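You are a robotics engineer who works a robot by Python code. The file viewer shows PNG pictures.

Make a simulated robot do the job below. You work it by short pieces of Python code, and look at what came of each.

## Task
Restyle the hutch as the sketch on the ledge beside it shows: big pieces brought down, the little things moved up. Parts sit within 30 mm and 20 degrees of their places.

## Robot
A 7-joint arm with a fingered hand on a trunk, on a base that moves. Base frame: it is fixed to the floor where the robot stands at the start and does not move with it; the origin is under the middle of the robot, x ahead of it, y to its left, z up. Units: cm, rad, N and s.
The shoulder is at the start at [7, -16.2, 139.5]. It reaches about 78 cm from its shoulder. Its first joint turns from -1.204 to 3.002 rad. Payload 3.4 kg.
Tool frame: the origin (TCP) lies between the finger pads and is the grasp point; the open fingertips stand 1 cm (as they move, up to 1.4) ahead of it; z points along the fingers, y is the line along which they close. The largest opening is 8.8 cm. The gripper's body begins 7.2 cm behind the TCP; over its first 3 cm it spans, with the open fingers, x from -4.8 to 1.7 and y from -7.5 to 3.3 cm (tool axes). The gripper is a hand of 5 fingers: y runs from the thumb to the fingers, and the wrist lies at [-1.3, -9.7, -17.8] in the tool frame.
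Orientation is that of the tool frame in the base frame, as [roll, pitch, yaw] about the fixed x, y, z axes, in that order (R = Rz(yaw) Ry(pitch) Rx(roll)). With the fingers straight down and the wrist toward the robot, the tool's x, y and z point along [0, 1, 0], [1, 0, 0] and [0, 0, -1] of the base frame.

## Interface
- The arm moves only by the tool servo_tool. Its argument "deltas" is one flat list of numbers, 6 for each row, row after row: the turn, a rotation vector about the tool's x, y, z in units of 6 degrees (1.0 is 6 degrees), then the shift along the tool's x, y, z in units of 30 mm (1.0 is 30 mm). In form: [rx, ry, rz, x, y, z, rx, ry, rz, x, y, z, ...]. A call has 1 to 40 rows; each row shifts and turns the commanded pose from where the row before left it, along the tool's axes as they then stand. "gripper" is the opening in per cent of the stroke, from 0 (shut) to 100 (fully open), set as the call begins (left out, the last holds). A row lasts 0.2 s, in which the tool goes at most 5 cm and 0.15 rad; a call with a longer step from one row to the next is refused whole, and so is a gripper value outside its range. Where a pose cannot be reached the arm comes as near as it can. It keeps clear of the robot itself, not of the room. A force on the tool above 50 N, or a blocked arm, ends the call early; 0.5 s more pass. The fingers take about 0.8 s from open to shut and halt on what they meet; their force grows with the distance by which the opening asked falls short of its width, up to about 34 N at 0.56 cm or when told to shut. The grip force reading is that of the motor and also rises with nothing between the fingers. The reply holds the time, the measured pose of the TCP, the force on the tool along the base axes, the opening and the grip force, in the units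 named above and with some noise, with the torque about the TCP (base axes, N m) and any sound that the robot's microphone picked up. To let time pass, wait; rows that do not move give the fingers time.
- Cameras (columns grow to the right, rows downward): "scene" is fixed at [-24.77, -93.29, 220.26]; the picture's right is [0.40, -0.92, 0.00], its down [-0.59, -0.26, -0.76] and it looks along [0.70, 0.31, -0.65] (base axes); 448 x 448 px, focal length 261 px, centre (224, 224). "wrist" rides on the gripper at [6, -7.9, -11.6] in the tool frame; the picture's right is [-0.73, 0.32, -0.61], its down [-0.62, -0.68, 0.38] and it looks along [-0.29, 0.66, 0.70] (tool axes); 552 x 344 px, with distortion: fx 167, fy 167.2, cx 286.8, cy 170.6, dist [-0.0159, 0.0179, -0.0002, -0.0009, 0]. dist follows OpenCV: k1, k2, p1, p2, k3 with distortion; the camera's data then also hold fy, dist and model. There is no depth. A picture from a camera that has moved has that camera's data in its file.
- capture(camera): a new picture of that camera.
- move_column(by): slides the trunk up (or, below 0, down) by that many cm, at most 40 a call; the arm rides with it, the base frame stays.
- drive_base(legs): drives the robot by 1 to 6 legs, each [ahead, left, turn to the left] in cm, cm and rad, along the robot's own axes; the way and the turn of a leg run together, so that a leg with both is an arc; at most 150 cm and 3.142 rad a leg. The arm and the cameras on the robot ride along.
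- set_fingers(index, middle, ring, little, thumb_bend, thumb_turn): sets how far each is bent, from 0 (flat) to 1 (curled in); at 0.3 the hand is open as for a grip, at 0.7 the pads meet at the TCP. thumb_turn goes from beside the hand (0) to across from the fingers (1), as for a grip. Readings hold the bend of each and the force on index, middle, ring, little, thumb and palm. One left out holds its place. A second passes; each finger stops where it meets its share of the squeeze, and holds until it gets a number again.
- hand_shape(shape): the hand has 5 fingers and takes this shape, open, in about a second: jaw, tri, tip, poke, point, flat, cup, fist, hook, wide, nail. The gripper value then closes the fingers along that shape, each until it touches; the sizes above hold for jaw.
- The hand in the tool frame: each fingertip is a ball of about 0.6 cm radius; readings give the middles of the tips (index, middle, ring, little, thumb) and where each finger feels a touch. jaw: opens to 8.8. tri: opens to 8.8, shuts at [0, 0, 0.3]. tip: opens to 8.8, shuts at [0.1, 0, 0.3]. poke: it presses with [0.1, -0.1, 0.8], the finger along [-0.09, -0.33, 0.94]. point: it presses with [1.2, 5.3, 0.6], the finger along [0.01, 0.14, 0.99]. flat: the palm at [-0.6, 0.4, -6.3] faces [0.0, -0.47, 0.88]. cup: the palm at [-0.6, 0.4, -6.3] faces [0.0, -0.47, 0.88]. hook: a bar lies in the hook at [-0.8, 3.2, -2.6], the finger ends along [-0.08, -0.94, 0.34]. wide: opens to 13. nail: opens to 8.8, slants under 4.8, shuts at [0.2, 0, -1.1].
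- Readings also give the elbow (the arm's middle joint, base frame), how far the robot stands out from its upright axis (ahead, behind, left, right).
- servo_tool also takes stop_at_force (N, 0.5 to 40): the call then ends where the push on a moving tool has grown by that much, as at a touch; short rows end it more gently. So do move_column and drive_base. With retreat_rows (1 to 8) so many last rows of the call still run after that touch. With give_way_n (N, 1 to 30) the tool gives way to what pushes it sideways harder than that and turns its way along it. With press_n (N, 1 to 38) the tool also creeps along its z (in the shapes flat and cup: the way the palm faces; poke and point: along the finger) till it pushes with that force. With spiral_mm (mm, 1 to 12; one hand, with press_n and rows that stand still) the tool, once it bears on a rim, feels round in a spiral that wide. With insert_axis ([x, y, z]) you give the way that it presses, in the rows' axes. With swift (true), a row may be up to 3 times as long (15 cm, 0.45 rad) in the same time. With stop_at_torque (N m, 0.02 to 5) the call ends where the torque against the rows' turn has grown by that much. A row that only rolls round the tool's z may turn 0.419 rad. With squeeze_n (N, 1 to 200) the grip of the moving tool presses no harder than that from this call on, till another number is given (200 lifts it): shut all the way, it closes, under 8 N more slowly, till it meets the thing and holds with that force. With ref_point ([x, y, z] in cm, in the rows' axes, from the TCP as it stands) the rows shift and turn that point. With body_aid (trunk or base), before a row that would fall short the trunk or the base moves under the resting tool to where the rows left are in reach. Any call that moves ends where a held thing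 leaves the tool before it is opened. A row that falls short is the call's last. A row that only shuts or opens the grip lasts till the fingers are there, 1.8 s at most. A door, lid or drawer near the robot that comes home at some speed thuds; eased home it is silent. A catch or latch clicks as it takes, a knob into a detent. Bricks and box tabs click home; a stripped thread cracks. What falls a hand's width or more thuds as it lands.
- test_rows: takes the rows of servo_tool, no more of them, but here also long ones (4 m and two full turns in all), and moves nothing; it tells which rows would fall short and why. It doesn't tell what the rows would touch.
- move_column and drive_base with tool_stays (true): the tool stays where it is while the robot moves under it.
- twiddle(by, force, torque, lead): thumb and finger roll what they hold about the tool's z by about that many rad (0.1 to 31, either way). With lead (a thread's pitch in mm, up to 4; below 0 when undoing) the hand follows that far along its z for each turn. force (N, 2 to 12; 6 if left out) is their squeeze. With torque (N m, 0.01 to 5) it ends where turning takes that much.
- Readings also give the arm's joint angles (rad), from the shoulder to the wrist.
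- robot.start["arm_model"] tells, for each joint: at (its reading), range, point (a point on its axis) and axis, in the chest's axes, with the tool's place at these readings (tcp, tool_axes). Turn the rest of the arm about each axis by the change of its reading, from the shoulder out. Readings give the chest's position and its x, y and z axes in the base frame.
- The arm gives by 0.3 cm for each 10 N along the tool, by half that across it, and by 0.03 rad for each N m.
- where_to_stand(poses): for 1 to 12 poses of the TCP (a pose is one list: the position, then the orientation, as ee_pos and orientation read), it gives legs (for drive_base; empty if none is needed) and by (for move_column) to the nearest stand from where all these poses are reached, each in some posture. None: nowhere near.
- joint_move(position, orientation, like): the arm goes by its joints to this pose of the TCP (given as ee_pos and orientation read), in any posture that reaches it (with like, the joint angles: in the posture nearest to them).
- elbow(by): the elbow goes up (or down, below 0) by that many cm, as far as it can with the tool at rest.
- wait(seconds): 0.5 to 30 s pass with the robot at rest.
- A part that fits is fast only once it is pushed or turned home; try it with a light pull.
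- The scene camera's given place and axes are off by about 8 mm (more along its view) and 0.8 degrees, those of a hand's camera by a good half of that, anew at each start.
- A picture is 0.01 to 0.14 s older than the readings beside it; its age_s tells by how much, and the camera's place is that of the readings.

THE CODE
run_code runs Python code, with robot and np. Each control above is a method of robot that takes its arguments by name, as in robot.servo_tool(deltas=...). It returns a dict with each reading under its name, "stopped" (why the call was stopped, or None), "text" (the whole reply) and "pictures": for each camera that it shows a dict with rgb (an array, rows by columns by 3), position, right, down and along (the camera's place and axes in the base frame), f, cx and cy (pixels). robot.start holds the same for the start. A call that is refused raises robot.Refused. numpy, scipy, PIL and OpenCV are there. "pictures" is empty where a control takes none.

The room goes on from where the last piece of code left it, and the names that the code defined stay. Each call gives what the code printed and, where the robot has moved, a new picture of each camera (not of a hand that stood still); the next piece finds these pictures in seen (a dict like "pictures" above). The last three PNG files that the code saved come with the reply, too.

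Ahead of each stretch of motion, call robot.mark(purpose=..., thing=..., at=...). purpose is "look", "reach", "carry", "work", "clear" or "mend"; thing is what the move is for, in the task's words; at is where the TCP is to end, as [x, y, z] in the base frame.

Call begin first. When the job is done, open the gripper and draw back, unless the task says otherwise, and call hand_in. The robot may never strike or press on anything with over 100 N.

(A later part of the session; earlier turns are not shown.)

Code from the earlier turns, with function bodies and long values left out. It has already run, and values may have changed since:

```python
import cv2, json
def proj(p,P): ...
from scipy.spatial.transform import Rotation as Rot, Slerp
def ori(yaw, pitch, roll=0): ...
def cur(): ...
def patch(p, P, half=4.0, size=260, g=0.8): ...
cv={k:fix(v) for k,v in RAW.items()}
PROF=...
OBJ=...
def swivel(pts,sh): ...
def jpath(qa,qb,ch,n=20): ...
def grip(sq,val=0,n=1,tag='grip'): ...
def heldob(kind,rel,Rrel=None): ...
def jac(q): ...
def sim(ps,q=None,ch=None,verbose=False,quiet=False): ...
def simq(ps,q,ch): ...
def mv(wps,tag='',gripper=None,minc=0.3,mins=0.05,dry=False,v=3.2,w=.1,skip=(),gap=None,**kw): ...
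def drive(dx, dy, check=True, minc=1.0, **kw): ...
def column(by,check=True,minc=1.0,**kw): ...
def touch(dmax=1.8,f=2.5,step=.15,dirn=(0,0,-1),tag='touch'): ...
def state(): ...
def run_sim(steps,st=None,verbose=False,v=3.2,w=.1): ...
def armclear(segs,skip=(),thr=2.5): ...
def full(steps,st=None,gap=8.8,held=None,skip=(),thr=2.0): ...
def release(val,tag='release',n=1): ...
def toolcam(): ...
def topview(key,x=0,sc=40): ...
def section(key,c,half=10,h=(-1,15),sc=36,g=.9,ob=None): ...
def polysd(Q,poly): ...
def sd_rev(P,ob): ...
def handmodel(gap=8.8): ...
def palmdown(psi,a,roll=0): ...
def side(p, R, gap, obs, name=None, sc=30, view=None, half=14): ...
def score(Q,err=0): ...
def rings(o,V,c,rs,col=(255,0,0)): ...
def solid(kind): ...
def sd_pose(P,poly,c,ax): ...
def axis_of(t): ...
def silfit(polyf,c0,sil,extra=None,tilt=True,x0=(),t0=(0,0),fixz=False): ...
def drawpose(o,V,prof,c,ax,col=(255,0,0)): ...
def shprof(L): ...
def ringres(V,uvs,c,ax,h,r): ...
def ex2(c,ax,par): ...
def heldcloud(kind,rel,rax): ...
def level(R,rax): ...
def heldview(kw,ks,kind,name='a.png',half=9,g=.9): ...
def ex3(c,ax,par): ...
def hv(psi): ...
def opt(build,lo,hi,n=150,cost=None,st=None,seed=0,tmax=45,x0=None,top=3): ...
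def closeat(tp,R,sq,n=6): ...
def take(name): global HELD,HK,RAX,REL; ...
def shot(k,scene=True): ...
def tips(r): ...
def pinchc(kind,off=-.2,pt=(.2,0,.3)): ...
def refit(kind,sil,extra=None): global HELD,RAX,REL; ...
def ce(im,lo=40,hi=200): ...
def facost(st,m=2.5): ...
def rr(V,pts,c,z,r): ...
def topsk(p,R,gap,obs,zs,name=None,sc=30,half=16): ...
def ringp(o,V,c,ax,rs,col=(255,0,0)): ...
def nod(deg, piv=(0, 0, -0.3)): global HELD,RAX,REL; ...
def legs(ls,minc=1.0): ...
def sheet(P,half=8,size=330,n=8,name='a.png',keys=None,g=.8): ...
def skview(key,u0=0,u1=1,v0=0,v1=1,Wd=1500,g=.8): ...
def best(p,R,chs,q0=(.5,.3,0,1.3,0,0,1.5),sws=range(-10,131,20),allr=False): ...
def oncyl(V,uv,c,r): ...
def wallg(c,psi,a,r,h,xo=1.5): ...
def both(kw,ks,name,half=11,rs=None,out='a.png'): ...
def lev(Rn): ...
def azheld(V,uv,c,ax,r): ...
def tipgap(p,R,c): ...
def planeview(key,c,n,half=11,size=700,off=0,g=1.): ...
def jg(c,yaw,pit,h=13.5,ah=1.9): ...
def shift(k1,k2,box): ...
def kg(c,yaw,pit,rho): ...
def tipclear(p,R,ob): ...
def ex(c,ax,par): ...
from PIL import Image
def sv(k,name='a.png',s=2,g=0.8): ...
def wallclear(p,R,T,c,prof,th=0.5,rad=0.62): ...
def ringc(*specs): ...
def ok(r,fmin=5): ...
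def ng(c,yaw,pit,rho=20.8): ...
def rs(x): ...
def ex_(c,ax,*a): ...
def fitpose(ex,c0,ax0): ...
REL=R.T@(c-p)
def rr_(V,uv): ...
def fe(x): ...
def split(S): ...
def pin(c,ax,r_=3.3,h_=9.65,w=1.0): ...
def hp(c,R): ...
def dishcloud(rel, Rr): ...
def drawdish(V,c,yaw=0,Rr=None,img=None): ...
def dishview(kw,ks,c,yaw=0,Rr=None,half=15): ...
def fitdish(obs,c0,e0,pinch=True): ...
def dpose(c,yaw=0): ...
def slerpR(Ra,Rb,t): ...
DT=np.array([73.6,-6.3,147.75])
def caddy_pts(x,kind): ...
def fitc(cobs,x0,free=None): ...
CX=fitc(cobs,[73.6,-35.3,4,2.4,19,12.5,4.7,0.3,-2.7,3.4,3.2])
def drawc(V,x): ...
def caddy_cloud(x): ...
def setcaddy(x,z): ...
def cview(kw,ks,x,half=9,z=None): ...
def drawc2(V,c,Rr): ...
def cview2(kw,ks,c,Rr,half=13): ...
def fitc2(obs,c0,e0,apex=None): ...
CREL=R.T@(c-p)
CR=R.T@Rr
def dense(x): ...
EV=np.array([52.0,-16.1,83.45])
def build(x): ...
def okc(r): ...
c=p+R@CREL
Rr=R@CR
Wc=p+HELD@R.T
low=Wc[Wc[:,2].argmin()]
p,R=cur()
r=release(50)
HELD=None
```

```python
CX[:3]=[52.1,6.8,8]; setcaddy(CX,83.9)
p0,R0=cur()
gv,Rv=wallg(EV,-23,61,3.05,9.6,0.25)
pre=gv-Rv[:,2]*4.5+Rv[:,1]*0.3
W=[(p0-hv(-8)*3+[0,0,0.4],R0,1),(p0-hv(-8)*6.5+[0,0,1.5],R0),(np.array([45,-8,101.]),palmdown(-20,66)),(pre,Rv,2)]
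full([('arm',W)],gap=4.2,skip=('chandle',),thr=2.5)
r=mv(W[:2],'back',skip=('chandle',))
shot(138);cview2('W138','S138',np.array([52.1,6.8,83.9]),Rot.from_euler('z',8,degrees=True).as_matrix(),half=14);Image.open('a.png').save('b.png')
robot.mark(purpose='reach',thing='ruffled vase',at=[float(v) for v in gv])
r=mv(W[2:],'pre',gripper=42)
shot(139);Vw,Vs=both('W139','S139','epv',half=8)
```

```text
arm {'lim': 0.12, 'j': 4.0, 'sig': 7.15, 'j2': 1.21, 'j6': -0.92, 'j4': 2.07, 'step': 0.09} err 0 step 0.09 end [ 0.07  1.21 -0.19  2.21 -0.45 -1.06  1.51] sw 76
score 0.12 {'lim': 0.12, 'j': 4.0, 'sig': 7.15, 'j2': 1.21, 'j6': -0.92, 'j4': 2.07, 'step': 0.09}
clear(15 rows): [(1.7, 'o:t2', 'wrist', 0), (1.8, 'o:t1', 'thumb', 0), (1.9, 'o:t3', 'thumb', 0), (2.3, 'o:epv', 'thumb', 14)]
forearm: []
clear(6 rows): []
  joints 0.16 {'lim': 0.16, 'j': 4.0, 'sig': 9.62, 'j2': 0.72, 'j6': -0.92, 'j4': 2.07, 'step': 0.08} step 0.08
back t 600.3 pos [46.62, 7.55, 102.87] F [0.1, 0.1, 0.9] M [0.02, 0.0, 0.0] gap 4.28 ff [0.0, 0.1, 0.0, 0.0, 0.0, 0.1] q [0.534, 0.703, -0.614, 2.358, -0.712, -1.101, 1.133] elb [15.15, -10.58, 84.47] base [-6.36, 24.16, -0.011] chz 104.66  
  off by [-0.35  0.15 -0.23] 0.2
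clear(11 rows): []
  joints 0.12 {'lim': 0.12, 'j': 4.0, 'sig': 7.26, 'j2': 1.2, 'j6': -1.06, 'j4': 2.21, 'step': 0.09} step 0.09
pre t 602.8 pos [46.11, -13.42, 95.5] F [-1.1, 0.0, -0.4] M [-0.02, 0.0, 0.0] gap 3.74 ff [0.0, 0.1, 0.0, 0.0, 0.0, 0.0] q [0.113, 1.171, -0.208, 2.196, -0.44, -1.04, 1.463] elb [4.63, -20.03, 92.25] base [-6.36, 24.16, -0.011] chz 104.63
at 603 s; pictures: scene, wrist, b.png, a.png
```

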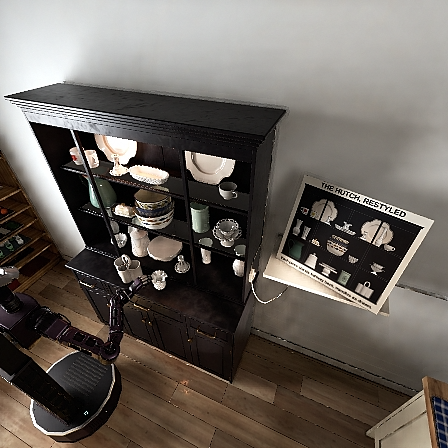

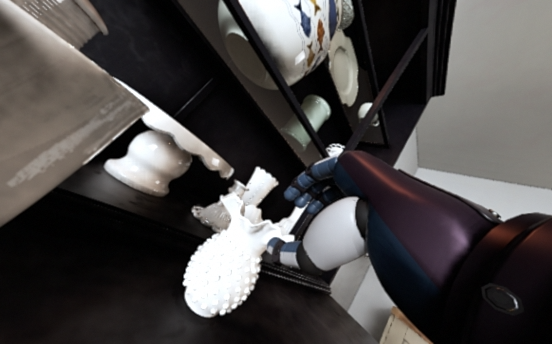

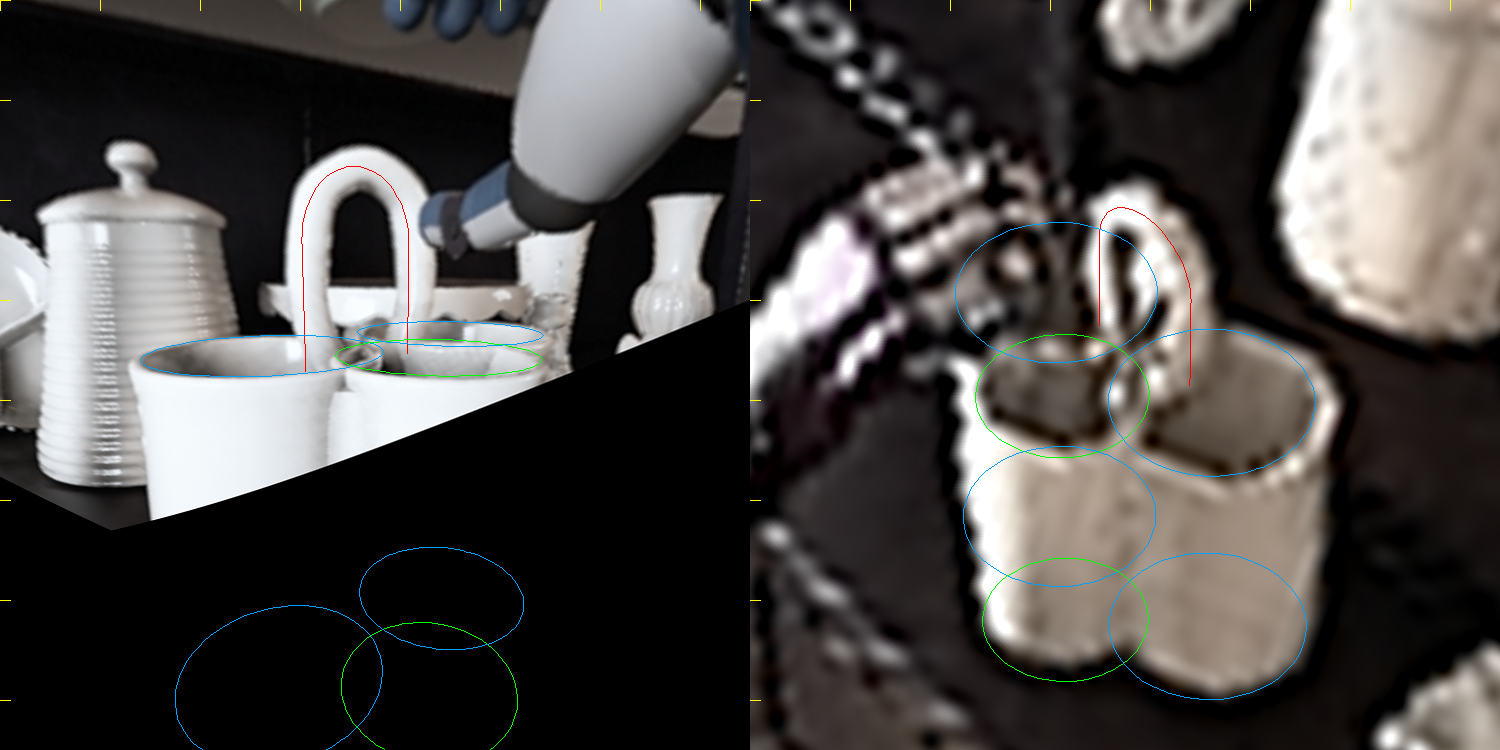

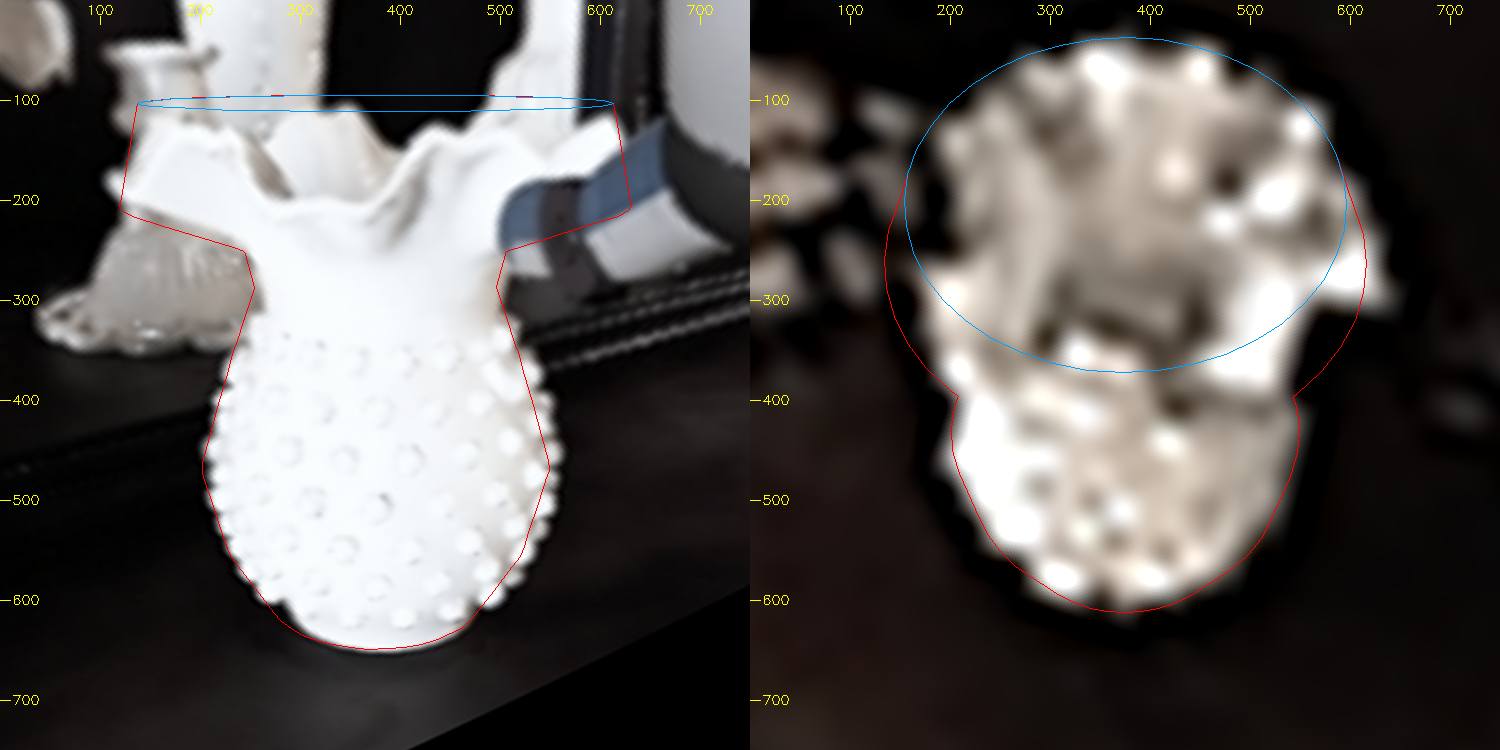

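```python
EV=np.array([51.9,-16.22,83.45]);OBJ['epv']=('epv',*EV)
gv,Rv=wallg(EV,-21,61,3.05,9.6,0.25)
r=mv([(gv,Rv,1)],'astride',skip=('epv',));tips(r)
if r['stopped'] is None and max(r['finger forces'])<3:
    r=closeat(gv,Rv,18,n=7); r=grip(18,n=2)
    take('epv'); p,R=cur()
    gt,Rt=wallg(np.array([73.6,-6.3,147.8]),-10,62,3.05,9.6,0.25)
    robot.mark(purpose='carry',thing='ruffled vase',at=[float(v) for v in gt])
    r=mv([(p+[0,0,1.5],R,0.6),(p+[0,0,4],R,1.5)],'lift',minc=-1,gap=0.1);tips(r)
shot(140);Vw,Vs=heldview('W140','S140','epv',half=10)
```

```text
clear(6 rows): []
  joints 0.29 {'lim': 0.32, 'j': 4.0, 'sig': 7.61, 'j2': 1.18, 'j6': -0.87, 'j4': 2.02, 'step': 0.04} step 0.04
astride t 604.5 pos [48.99, -14.8, 93.15] F [0.6, 0.3, 0.2] M [-0.06, -0.01, 0.0] gap 3.74 ff [0.2, 0.1, 0.0, 0.0, 0.1, 0.0] q [0.173, 1.114, -0.265, 2.021, -0.52, -0.869, 1.517] elb [5.69, -18.95, 90.58] base [-6.36, 24.16, -0.011] chz 104.6  
   [[0.5, 2.48, 0.31], [-0.88, 2.47, 0.24], [-2.31, 2.5, -0.02], [-3.62, 2.66, -1.05], [-0.04, -2.51, 0.2]] None mean None gf 0.1
close t 606.5 pos [49.32, -14.99, 93.0] F [-1.4, -0.5, 0.7] M [-0.05, 0.04, -0.04] gap 0.41 ff [5.5, 1.4, 3.1, 1.6, 8.9, 0.0] q [0.194, 1.11, -0.276, 2.014, -0.494, -0.88, 1.496] elb [6.02, -18.95, 91.09] base [-6.36, 24.16, -0.011] chz 104.6  
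   [[0.52, 0.29, 0.26], [-0.91, 0.22, 0.26], [-2.26, 0.67, -0.03], [-3.73, 0.59, -0.98], [0.07, -0.89, 0.13]] [[0.53, -0.1, 0.28], [-0.79, -0.22, 0.12], [-2.62, 0.57, 0.24], [-3.49, 0.84, -0.41], [0.03, -0.62, 0.38]] [-0.15, 0.02, 0.49] 18.0
grip t 607.0 pos [49.33, -14.98, 92.99] F [-0.8, -0.8, 0.3] M [-0.04, 0.06, -0.03] gap 0.08 ff [8.8, 2.8, 2.7, 1.2, 15.4, 0.1] q [0.195, 1.112, -0.278, 2.016, -0.492, -0.88, 1.494] elb [5.98, -18.99, 91.0] base [-6.36, 24.16, -0.011] chz 104.6  
  gf 17.5 tips [[0.64, 0.23, 0.3], [-0.91, 0.22, 0.26], [-2.22, 0.73, 0.05], [-3.58, 0.39, -1.05], [0.12, -0.9, 0.33]] [('touch', [[0.68, -0.14, 0.2], [-0.76, -0.2, 0.19], [-2.5, 0.4, 0.17], [-3.35, 0.63, -0.57], [0.02, -0.59, 0.35]])]
clear(6 rows): [(0.2, 'counter', 'HELD', 0)]
  joints 0.29 {'lim': 0.45, 'j': 4.0, 'sig': 8.13, 'j2': 1.19, 'j6': -0.88, 'j4': 2.02, 'step': 0.04} step 0.04
lift t 608.7 pos [49.31, -14.92, 96.93] F [-0.2, 0.1, -2.0] M [0.01, 0.06, 0.0] gap 0.07 ff [9.1, 3.6, 1.3, 1.1, 15.2, 0.1] q [0.269, 1.164, -0.264, 2.065, -0.358, -0.92, 1.417] elb [6.82, -19.94, 92.88] base [-6.36, 24.16, -0.011] chz 104.6  
   [[0.48, 0.32, 0.31], [-0.98, 0.09, 0.17], [-2.18, 0.51, -0.03], [-3.56, 0.27, -1.1], [0.12, -0.9, 0.33]] [[0.54, -0.09, 0.25], [-0.85, -0.25, 0.07], [-2.53, 0.25, 0.23], [-3.4, 0.51, -0.44], [-0.01, -0.62, 0.37]] mean None gf 18.2
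held base [ 51.94 -16.17  87.41] axis [-0.01  0.    1.  ]
at 609 s; pictures: scene, wrist, a.png
```

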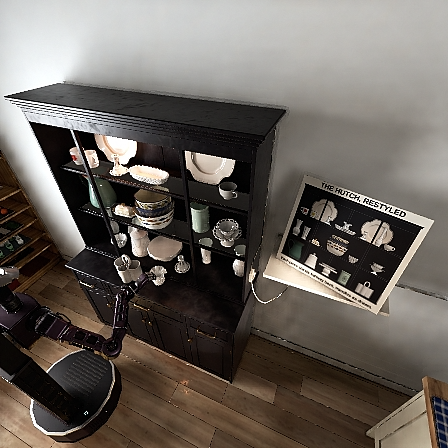

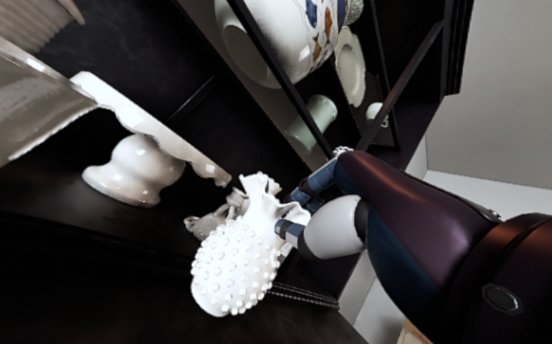

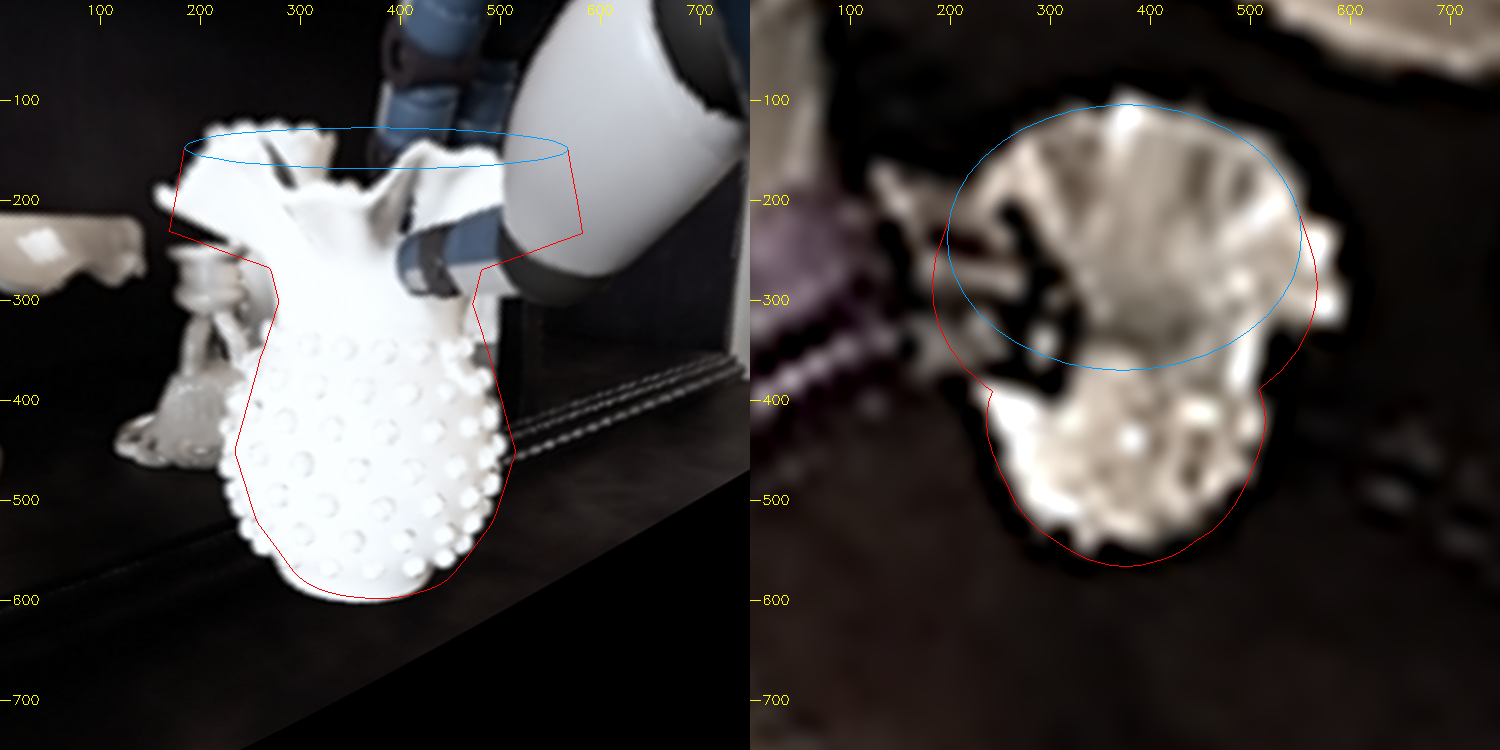

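```python
p,R=cur()
sil=[(Vw,[(275,300),(240,380),(222,440),(228,500),(255,548),(300,591),(360,602),(425,582),(475,535),(503,470),(497,400),(467,320)],1.0)]
def pin2(c,ax,par):
    v=p+R@np.array([0,-0.35,0.25])-c; h=v@ax; return [(h-9.2),(np.linalg.norm(v-h*ax)-3.0)]
refit('epv',sil,pin2)
Rt=lev(palmdown(-10,61)); print(Rt)
VT=np.array([73.6,-6.3,147.75])
W1=[(p+[0,4,20],Rt)]
W2=[hp(VT+[-14,0,5.0],Rt),hp(VT+[0,0,5.0],Rt),hp(VT+[0,0,1.3],Rt)+(1,)]
full([('arm',W1),('base',(0,0,40)),('arm',W2[:2])],gap=0.1,held=HELD,thr=2.5)
robot.mark(purpose='carry',thing='ruffled vase',at=[float(v) for v in hp(VT,Rt)[0]])
r=mv(W1,'up',gap=0.1)
if ok(r):
    r=column(40)
    if ok(r): r=mv(W2[:2],'over dish',gap=0.1,v=2.6)
tips(r)
shot(141);Vw,Vs=heldview('W141','S141','epv',half=15);Image.open('a.png').save('b.png');dishview('W141','S141',DT,0,half=16);
```

```text
fit c [ 52.15 -15.51  87.33] axis [-0.02 -0.08  1.  ] tilt 4.9 par [] rms 0.09
[[ 0.17  0.48  0.86]
 [ 0.98 -0.01 -0.19]
 [-0.09  0.88 -0.47]]
 arm {'lim': 0.39, 'j': 4.0, 'sig': 6.81, 'j2': 1.3, 'j6': -0.91, 'j4': 2.04, 'step': 0.14} err 0 step 0.14 end [ 1.03  1.23 -0.42  2.04  0.44 -0.96  0.8 ] sw 58
 arm {'lim': 0.35, 'j': 6.0, 'sig': 6.58, 'j2': 1.23, 'j6': -0.61, 'j4': 0.91, 'step': 0.19} err 0 step 0.19 end [ 1.6   0.5  -0.71  0.91  0.3  -0.61  0.42] sw 43
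score 0.14 {'lim': 0.35, 'j': 6.0, 'sig': 6.58, 'j2': 1.3, 'j6': -0.61, 'j4': 0.91, 'step': 0.19}
clear(9 rows): []
clear(15 rows): []
clear(10 rows): [(1.3, 'dish', 'HELD', 6)]
forearm: []
clear(9 rows): []
  joints 0.19 {'lim': 0.39, 'j': 4.0, 'sig': 6.81, 'j2': 1.3, 'j6': -0.91, 'j4': 2.04, 'step': 0.14} step 0.14
up t 610.9 pos [49.52, -11.1, 116.98] F [0.0, -0.1, -2.6] M [0.01, 0.04, 0.01] gap 0.06 ff [9.2, 3.8, 0.8, 0.1, 15.2, 0.0] q [1.045, 1.213, -0.424, 2.021, 0.45, -0.953, 0.77] elb [11.89, -20.74, 101.02] base [-6.36, 24.16, -0.011] chz 104.64  
clear(22 rows): []
column t 616.9 pos [49.42, -11.27, 156.92] F [-0.1, -0.1, -2.9] M [0.02, 0.09, -0.04] gap 0.07 ff [9.2, 4.3, 1.0, 0.1, 15.9, 0.0] q [1.079, 1.223, -0.463, 2.018, 0.45, -0.949, 0.785] elb [12.19, -20.18, 141.67] base [-6.36, 24.16, -0.011] chz 144.37  
clear(12 rows): [(1.3, 'dish', 'HELD', 7.5)]
  joints 0.17 {'lim': 0.35, 'j': 6.0, 'sig': 6.55, 'j2': 1.22, 'j6': -0.61, 'j4': 0.9, 'step': 0.16} step 0.16
over dish t 620.0 pos [70.85, -5.5, 162.33] F [-0.2, -1.1, -1.4] M [0.03, 0.06, 0.01] gap 0.0 ff [8.7, 5.5, 0.5, 0.1, 16.5, 0.0] q [1.609, 0.478, -0.695, 0.88, 0.311, -0.6, 0.386] elb [28.84, -4.7, 147.37] base [-6.36, 24.16, -0.011] chz 144.49  
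   [[0.43, 0.26, 0.3], [-1.12, 0.1, 0.27], [-2.36, 0.36, 0.0], [-3.5, 0.54, -1.07], [-0.16, -0.76, 0.17]] [[0.46, -0.1, 0.24], [-1.01, -0.16, 0.13], [-2.33, 0.38, 0.07], None, [-0.12, -0.61, 0.31]] mean None gf 17.9
held base [ 73.73  -6.36 152.76] axis [0. 0. 1.]
at 620 s; pictures: scene, wrist, b.png, a.png
```

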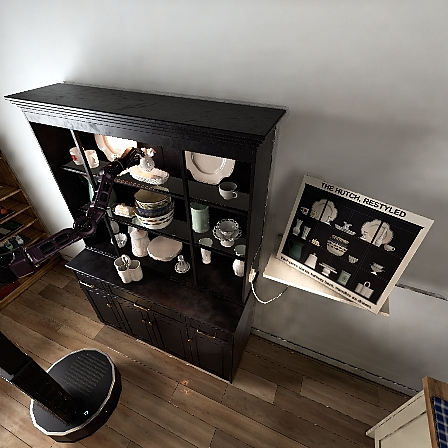

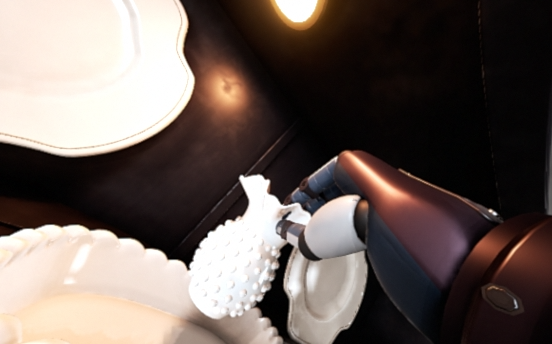

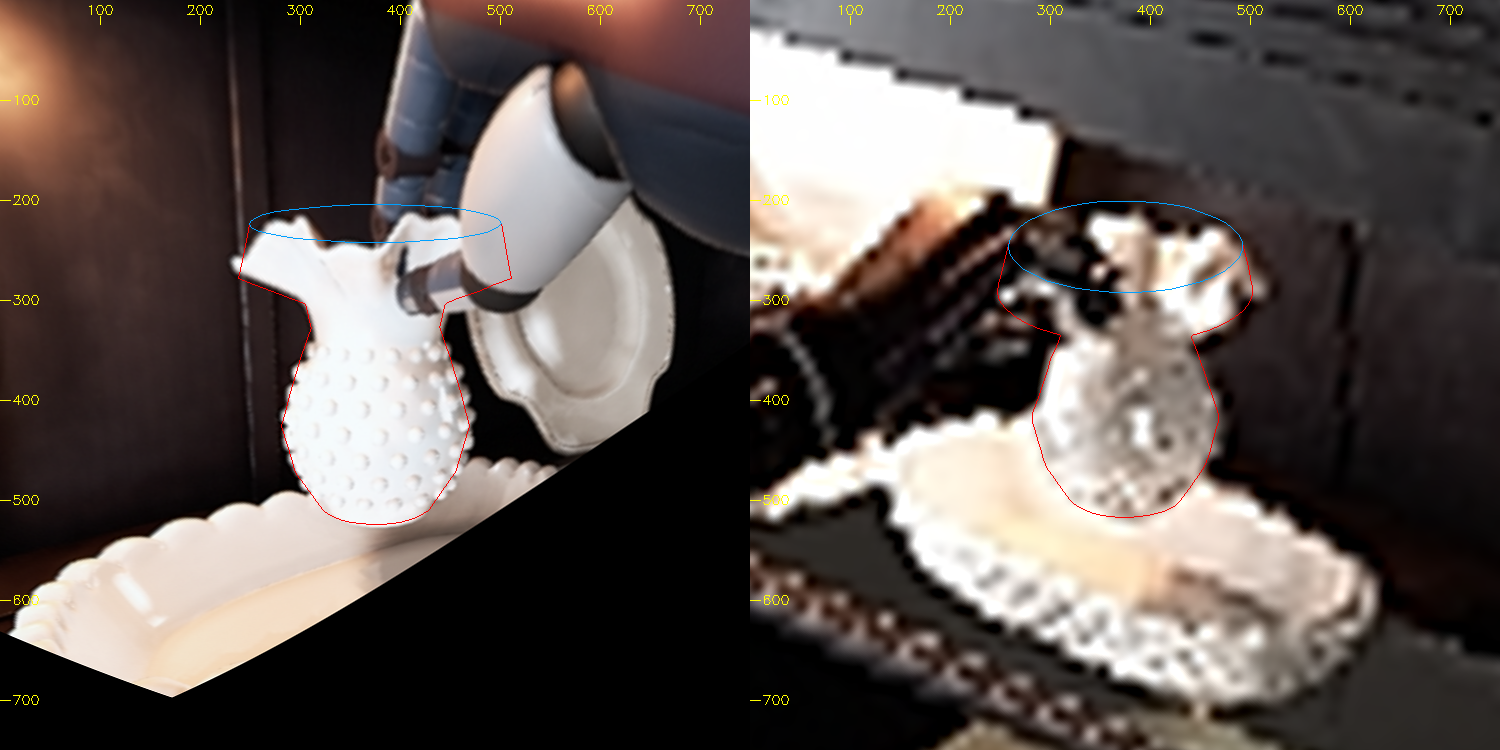

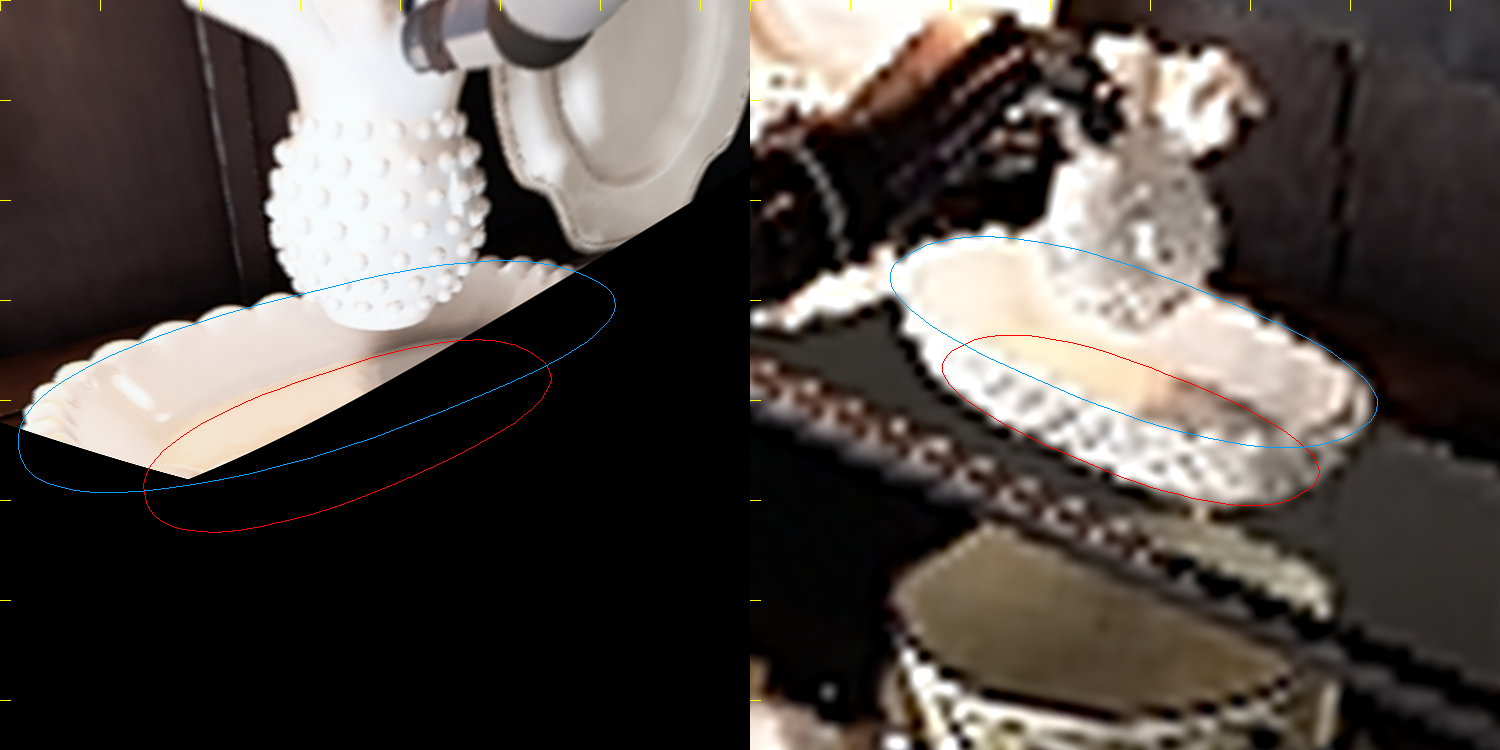

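```python
VT=np.array([73.7,-6.35,147.75])
r=mv([hp(VT+[0,0,1.0],Rt)+(1,)],'down',gap=0.1,skip=('dish',))
r=touch(dmax=1.8,f=2.8,step=0.15)
p,R=cur();print('base',p+R@REL)
if r['stopped']:
    robot.mark(purpose='clear',thing='ruffled vase',at=[float(v) for v in p-R[:,2]*5])
    r=mv([(p+[0,0,-0.15],R,0.2)],'ease',gripper=8,minc=-2,skip=('dish',));tips(r)
    r=release(38);tips(r)
    HELD=None; OBJ['epv']=('epv',*(p+R@REL)[:2],147.75)
shot(142);Vw,Vs=both('W142','S142','epv',half=14)
```

```text
clear(6 rows): [(1.3, 'top', 'HELD', 5)]
  joints 0.3 {'lim': 0.81, 'j': 6.0, 'sig': 6.36, 'j2': 0.53, 'j6': -0.6, 'j4': 0.88, 'step': 0.03} step 0.03
down t 622.6 pos [70.62, -5.29, 158.34] F [0.7, 0.0, -2.7] M [-0.02, 0.04, 0.01] gap 0.17 ff [9.8, 5.2, 1.5, 0.1, 16.9, 0.0] q [1.477, 0.529, -0.681, 1.028, 0.211, -0.607, 0.511] elb [28.25, -5.89, 144.16] base [-6.36, 24.16, -0.011] chz 144.61  
touch t 624.9 pos [70.58, -5.4, 157.56] F [-1.0, 0.6, -0.5] M [-0.05, 0.03, -0.02] gap 0.07 ff [9.4, 4.3, 1.3, 0.0, 15.2, 0.0] q [1.454, 0.531, -0.672, 1.042, 0.194, -0.604, 0.522] elb [28.37, -6.2, 143.64] base [-6.36, 24.16, -0.011] chz 144.61 STOP stopped in row 9: the force on the tool changed by as much as was asked; the commanded pose now lies on the row's line, as far along as the tool got
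base [ 73.53  -6.23 148.01]
clear(3 rows): [(0.4, 'top', 'HELD', 2)]
  joints 0.32 {'lim': 0.81, 'j': 6.0, 'sig': 7.69, 'j2': 0.54, 'j6': -0.6, 'j4': 1.04, 'step': 0.01} step 0.01
ease t 626.9 pos [70.62, -5.25, 157.48] F [0.0, 1.4, 2.4] M [-0.05, 0.0, -0.02] gap 0.56 ff [1.2, 0.8, 1.6, 0.6, 2.0, 0.0] q [1.45, 0.529, -0.672, 1.037, 0.188, -0.595, 0.525] elb [28.43, -6.3, 143.62] base [-6.36, 24.16, -0.011] chz 144.63  
   [[0.5, 0.44, 0.23], [-0.81, 0.39, 0.33], [-2.27, 0.51, 0.1], [-3.63, 0.33, -1.08], [-0.05, -0.95, 0.14]] [[0.45, 0.09, 0.1], [-0.78, -0.08, 0.09], [-2.55, 0.25, 0.59], [-3.31, 0.3, -0.58], [0.04, -0.45, 0.46]] mean None gf 6.3
release t 628.5 pos [70.79, -5.37, 157.47] F [-0.2, -0.8, 0.3] M [0.02, -0.03, 0.0] gap 3.23 ff [0.1, 0.1, 0.1, 0.1, 0.1, 0.0] q [1.449, 0.529, -0.67, 1.038, 0.187, -0.595, 0.525] elb [28.43, -6.3, 143.62] base [-6.36, 24.16, -0.011] chz 144.57  
   [[0.49, 2.27, 0.36], [-0.9, 2.34, 0.4], [-2.22, 2.34, 0.0], [-3.51, 2.45, -0.98], [0.04, -2.3, 0.2]] None mean [-0.14, 0.08, 0.88] gf 0.1
at 629 s; pictures: scene, wrist, a.png
```

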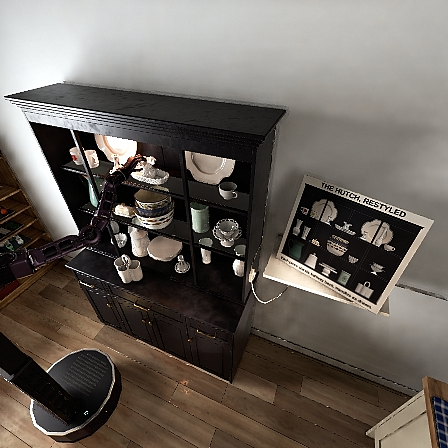

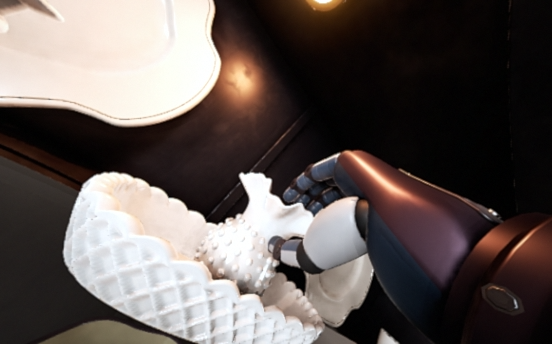

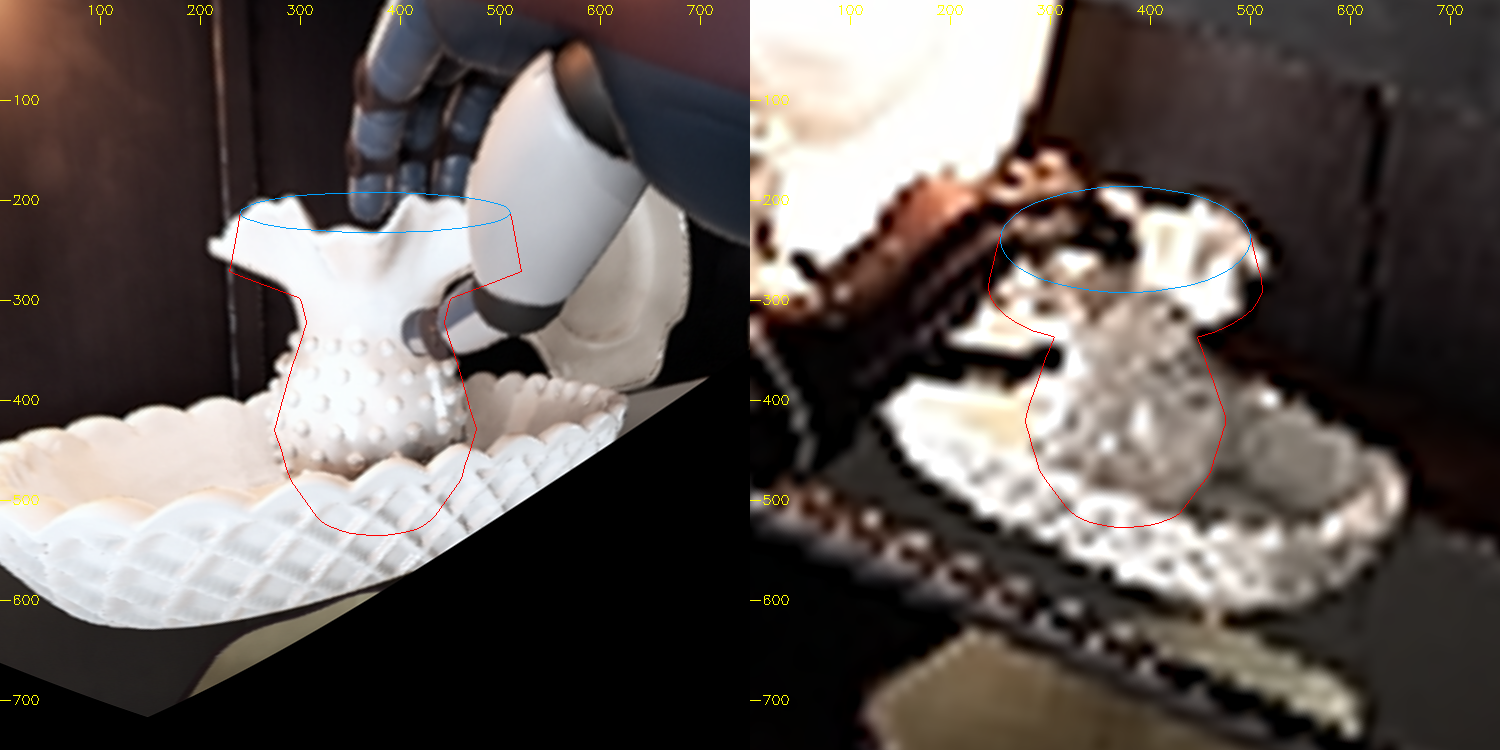

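```python
OBJ['epv']=('epv',73.7,-6.1,147.9)
print(PROF['candle'],PROF['stand'],OBJ['c2'])
def multi(name,keys,half=9,size=370,out='a.png',hc=None):
    ob=OBJ[name];H=PROF[ob[0]][-1][0]
    P=np.array(ob[1:4],float)+[0,0,H/2 if hc is None else hc];D={};ims=[]
    for k in keys:
        V=patch(cv[k],P,half=half,size=size);D[k]=V
        a=np.ascontiguousarray(V['rgb']).astype(np.uint8).copy()
        t=np.linspace(0,2*np.pi,60)
        for h,r_ in PROF[ob[0]]:
            if h in (PROF[ob[0]][0][0],H):
                uv=np.array([proj(V,np.array(ob[1:4])+[r_*np.cos(u),r_*np.sin(u),h])[:2] for u in t]);cv2.polylines(a,[np.round(uv).astype(np.int32)],True,(255,0,0),1)
        d=P-np.array(V['position']);sd=np.array([-d[1],d[0],0]);sd/=np.linalg.norm(sd)
        for s_ in (1,-1):
            uv=np.array([proj(V,np.array(ob[1:4])+s_*r_*sd+[0,0,h])[:2] for h,r_ in PROF[ob[0]]]);cv2.polylines(a,[np.round(uv).astype(np.int32)],False,(0,200,255),1)
        for t_ in range(0,size,50):
            cv2.line(a,(t_,0),(t_,8),(255,255,0),1);cv2.line(a,(0,t_),(8,t_),(255,255,0),1)
        cv2.putText(a,k+' az%d'%np.degrees(np.arctan2(d[1],d[0])),(15,28),0,0.55,(0,255,255),1);ims.append(a)
    n=1500//size
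    while len(ims)%n: ims.append(np.zeros_like(ims[0]))
    Image.fromarray(np.vstack([np.hstack(ims[i:i+n]) for i in range(0,len(ims),n)])).save(out);return D
VV=multi('c2',['W121','W122','W123','W118','W113','W140','W96','S142'])
```

```text
[(0, 5.3), (0.8, 5.3), (1.5, 3.8), (4, 1.8), (6.3, 1.2), (6.6, 1.7), (8.3, 1.6), (9.2, 2.0)] [(0, 4.6), (0.8, 4.8), (2.9, 3.7), (4.3, 4.3), (5.9, 4.6), (7.6, 4.2), (8.6, 3.4), (8.7, 11.3), (11.15, 11.3)] ('candle', 69.8, -21.3, 86.2)
at 629 s; pictures: a.png
```

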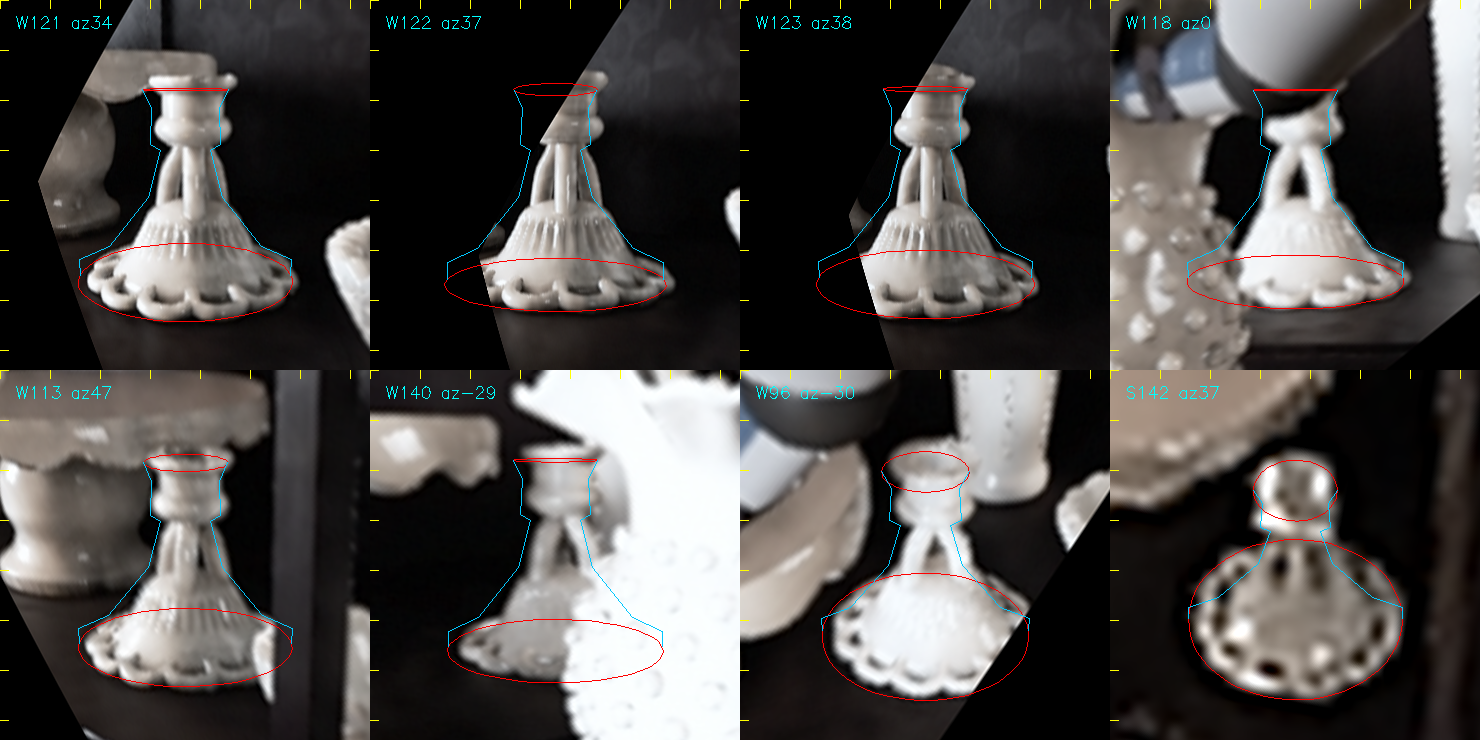

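```python
OBJ['c2']=('candle',70.0,-21.6,86.2)
PROF['candle']=[(0,5.2),(0.8,5.2),(1.5,3.8),(4,1.9),(6.6,1.2),(6.9,1.75),(7.4,1.85),(7.9,1.55),(9.2,1.55),(9.4,2.05),(9.8,2.05)]
def sg(c,yaw,pit,h,rho=0,ah=0.0,side_=0.0):
    R=ori(yaw,pit,-rho); return np.array(c,float)+[0,0,h]+ah*hv(yaw)+side_*hv(yaw-90)-R@np.array([0,0,0.2]),R
p0,R0=cur()
C2=np.array([70,-21.6,86.2]);T2=np.array([73.8,-26.6,147.75])
def build(x):
    bx,by,oy,oz,y2=x
    g,Rg=sg(C2,30,20,8.1,side_=0.35); gt,Rt=sg(T2,y2,20,8.1)
    S=[('arm',[(p0-R0[:,2]*4.5+[0,0,0.3],R0,1.5),(np.array([60,oy/2-3,157.]),slerpR(R0,Rg,0.3)),(np.array([52,oy,oz]),Rg)]),('base',(bx,by,0)),('base',(0,0,-40)),
       ('arm',[(g-hv(30)*7+[0,0,2],Rg),(g,Rg,1),(g+[0,0,0.9],Rg,1),(g+[-4,-3,1.2],Rg),(g+[-18,-4,3],Rg),(np.array([52,-28,117.]),Rt)]),('base',(0,0,40)),
       ('arm',[(gt+[-10,-1,1.5],Rt),(gt+[0,0,1.2],Rt),(gt,Rt,1)])]
    return S
res=opt(build,[0,-34,-8,140,18],[9,-15,8,152,26],n=100,tmax=60)
```

```text
-0.178 [  1.5 -15.   -4.2 141.3  26. ] -0.18 {'lim': -0.18, 'j': 6.0, 'sig': 1.93, 'j2': 0.82, 'j6': -0.59, 'j4': 0.38, 'step': 0.27} [ 1.68  0.4  -0.3   0.42  0.37 -0.78  1.28]
-0.178 [  1.5 -15.   -3.9 141.6  26. ] -0.18 {'lim': -0.18, 'j': 6.0, 'sig': 1.67, 'j2': 0.82, 'j6': -0.59, 'j4': 0.36, 'step': 0.28} [ 1.69  0.39 -0.3   0.39  0.37 -0.77  1.28]
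-0.182 [  1.4 -15.   -5.7 142.3  25.4] -0.18 {'lim': -0.18, 'j': 6.0, 'sig': 1.81, 'j2': 0.82, 'j6': -0.59, 'j4': 0.37, 'step': 0.27} [ 1.69  0.39 -0.31  0.4   0.36 -0.78  1.3 ]
100 tries
at 629 s; pictures: none, as the robot has not moved
```

```python
o=run_sim(split(build([5,-22,-4,142,24])),state(),True)
```

```text
arm {'lim': 0.63, 'j': 6.0, 'sig': 7.66, 'j2': 0.62, 'j6': -0.59, 'j4': 1.04, 'step': 0.07} err 0 step 0.07 end [ 1.43  0.62 -0.65  1.28  0.22 -0.78  0.54] sw 44
 arm {'lim': 0.27, 'j': 6.0, 'sig': 9.53, 'j2': 0.7, 'j6': -0.78, 'j4': 1.28, 'step': 0.08} err 0 step 0.08 end [ 1.23  0.7  -0.43  1.67  0.25 -1.14  0.9 ] sw 39
 arm {'lim': -0.01, 'j': 6.0, 'sig': 12.59, 'j2': 0.7, 'j6': -1.14, 'j4': 1.67, 'step': 0.08} err 0 step 0.08 end [ 0.62  0.56  0.07  2.1   0.34 -1.42  1.64] sw 23
 arm {'lim': -0.01, 'j': 6.0, 'sig': 12.6, 'j2': 0.56, 'j6': -1.13, 'j4': 1.8, 'step': 0.1} err 0 step 0.1 end [ 0.63  0.47 -0.03  1.8   0.23 -1.13  1.61] sw 22
 arm {'lim': 0.28, 'j': 6.0, 'sig': 12.19, 'j2': 0.47, 'j6': -0.98, 'j4': 1.52, 'step': 0.04} err 0 step 0.04 end [ 0.75  0.34 -0.12  1.52  0.1  -0.98  1.62] sw 19
 arm {'lim': 0.41, 'j': 6.0, 'sig': 12.19, 'j2': 0.34, 'j6': -0.98, 'j4': 1.52, 'step': 0.01} err 0 step 0.01 end [ 0.77  0.34 -0.12  1.53  0.1  -1.    1.62] sw 19
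 arm {'lim': 0.34, 'j': 6.0, 'sig': 12.3, 'j2': 0.43, 'j6': -1.0, 'j4': 1.53, 'step': 0.06} err 0 step 0.06 end [ 0.67  0.43 -0.06  1.7   0.2  -1.07  1.6 ] sw 22
 arm {'lim': 0.04, 'j': 6.0, 'sig': 11.1, 'j2': 0.57, 'j6': -1.07, 'j4': 1.7, 'step': 0.12} err 0 step 0.12 end [ 0.34  0.57  0.18  2.29  0.34 -1.37  1.68] sw 26
 arm {'lim': -0.46, 'j': 6.0, 'sig': 11.09, 'j2': 0.69, 'j6': -1.37, 'j4': 2.09, 'step': 0.13} err 0 step 0.13 end [ 1.13  0.69 -0.03  2.09  0.45 -1.88  1.72] sw 21
 arm {'lim': -0.46, 'j': 6.0, 'sig': 12.82, 'j2': 0.69, 'j6': -1.53, 'j4': 1.62, 'step': 0.12} err 0 step 0.12 end [ 1.26  0.56 -0.21  1.62  0.3  -1.53  1.65] sw 23
 arm {'lim': -0.12, 'j': 6.0, 'sig': 9.03, 'j2': 0.56, 'j6': -1.18, 'j4': 1.06, 'step': 0.17} err 0 step 0.17 end [ 1.45  0.4  -0.31  1.06  0.2  -1.18  1.6 ] sw 22
 arm {'lim': 0.24, 'j': 6.0, 'sig': 9.03, 'j2': 0.4, 'j6': -1.17, 'j4': 1.06, 'step': 0.02} err 0 step 0.02 end [ 1.41  0.4  -0.31  1.09  0.2  -1.17  1.61] sw 22
at 629 s; pictures: none, as the robot has not moved
```

```python
def build(x):
    bx,by,oy,oz,y2,pit,el,dz=x
    g,Rg=sg(C2,30,pit,8.1,side_=0.35); gt,Rt=sg(T2,y2,pit,8.1)
    S=[('arm',[(p0-R0[:,2]*4.5+[0,0,0.3],R0,1.5),(np.array([60,oy/2-3,157.]),slerpR(R0,Rg,0.3)),(np.array([52,oy,oz]),Rg)])]+([('elbow',el)] if el>1 else [])+[('base',(bx,by,0)),('base',(0,0,-40)),
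       ('arm',[(g-hv(30)*7+[0,0,1.5],Rg),(g,Rg,1),(g+[0,0,0.9],Rg,1),(g+[-4,-3,1.2],Rg),(g+[-17,-4,3],Rg),(np.array([54,-30,117.]),Rt)]),('base',(0,0,40)),
       ('arm',[(gt+[-10,-1,1.5],Rt),(gt+[0,0,1.2],Rt),(gt,Rt,1)])]
    return S
res=opt(build,[0,-30,-12,140,18,4,0,0],[8,-8,4,152,26,16,0.5,1],n=60,tmax=40)
res=opt(build,[0,-30,-12,140,18,8,6,0],[8,-8,4,152,26,16,22,1],n=80,tmax=50)
```

```text
0.173 [  6.7 -13.5   3.  140.7  23.7   4.    0.3   0.4] 0.17 {'lim': 0.17, 'j': 6.0, 'sig': 7.66, 'j2': 1.0, 'j6': -0.59, 'j4': 1.04, 'step': 0.15} [ 1.26  0.61 -0.26  1.16  0.37 -0.85  1.71]
0.167 [  5.6 -13.3   1.5 142.6  25.5   4.2   0.3   0.3] 0.17 {'lim': 0.18, 'j': 6.0, 'sig': 7.66, 'j2': 0.96, 'j6': -0.58, 'j4': 1.04, 'step': 0.16} [ 1.3   0.58 -0.24  1.05  0.43 -0.8   1.6 ]
0.165 [  5.6 -12.3   1.1 141.3  24.6   6.2   0.2   0.1] 0.17 {'lim': 0.17, 'j': 6.0, 'sig': 7.53, 'j2': 0.99, 'j6': -0.59, 'j4': 1.01, 'step': 0.16} [ 1.33  0.59 -0.26  1.02  0.43 -0.82  1.58]
60 tries
0.153 [  4.5 -16.2  -5.3 141.4  20.9  10.1   9.9   0.8] 0.15 {'lim': 0.16, 'j': 6.0, 'sig': 5.46, 'j2': 1.32, 'j6': -0.59, 'j4': 1.04, 'step': 0.18} [ 1.42  0.61 -0.58  1.05  0.35 -0.89  1.89]
0.149 [  3.3 -16.6  -4.6 141.2  20.1   9.3  10.7   0.7] 0.15 {'lim': 0.16, 'j': 6.0, 'sig': 6.87, 'j2': 1.28, 'j6': -0.58, 'j4': 0.96, 'step': 0.18} [ 1.45  0.57 -0.61  0.97  0.31 -0.85  1.92]
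0.148 [  3.5 -14.8  -4.6 141.6  20.2   9.5   9.3   0.6] 0.15 {'lim': 0.21, 'j': 6.0, 'sig': 6.01, 'j2': 1.3, 'j6': -0.56, 'j4': 0.93, 'step': 0.18} [ 1.45  0.59 -0.58  0.94  0.35 -0.82  1.85]
80 tries
at 629 s; pictures: none, as the robot has not moved
```

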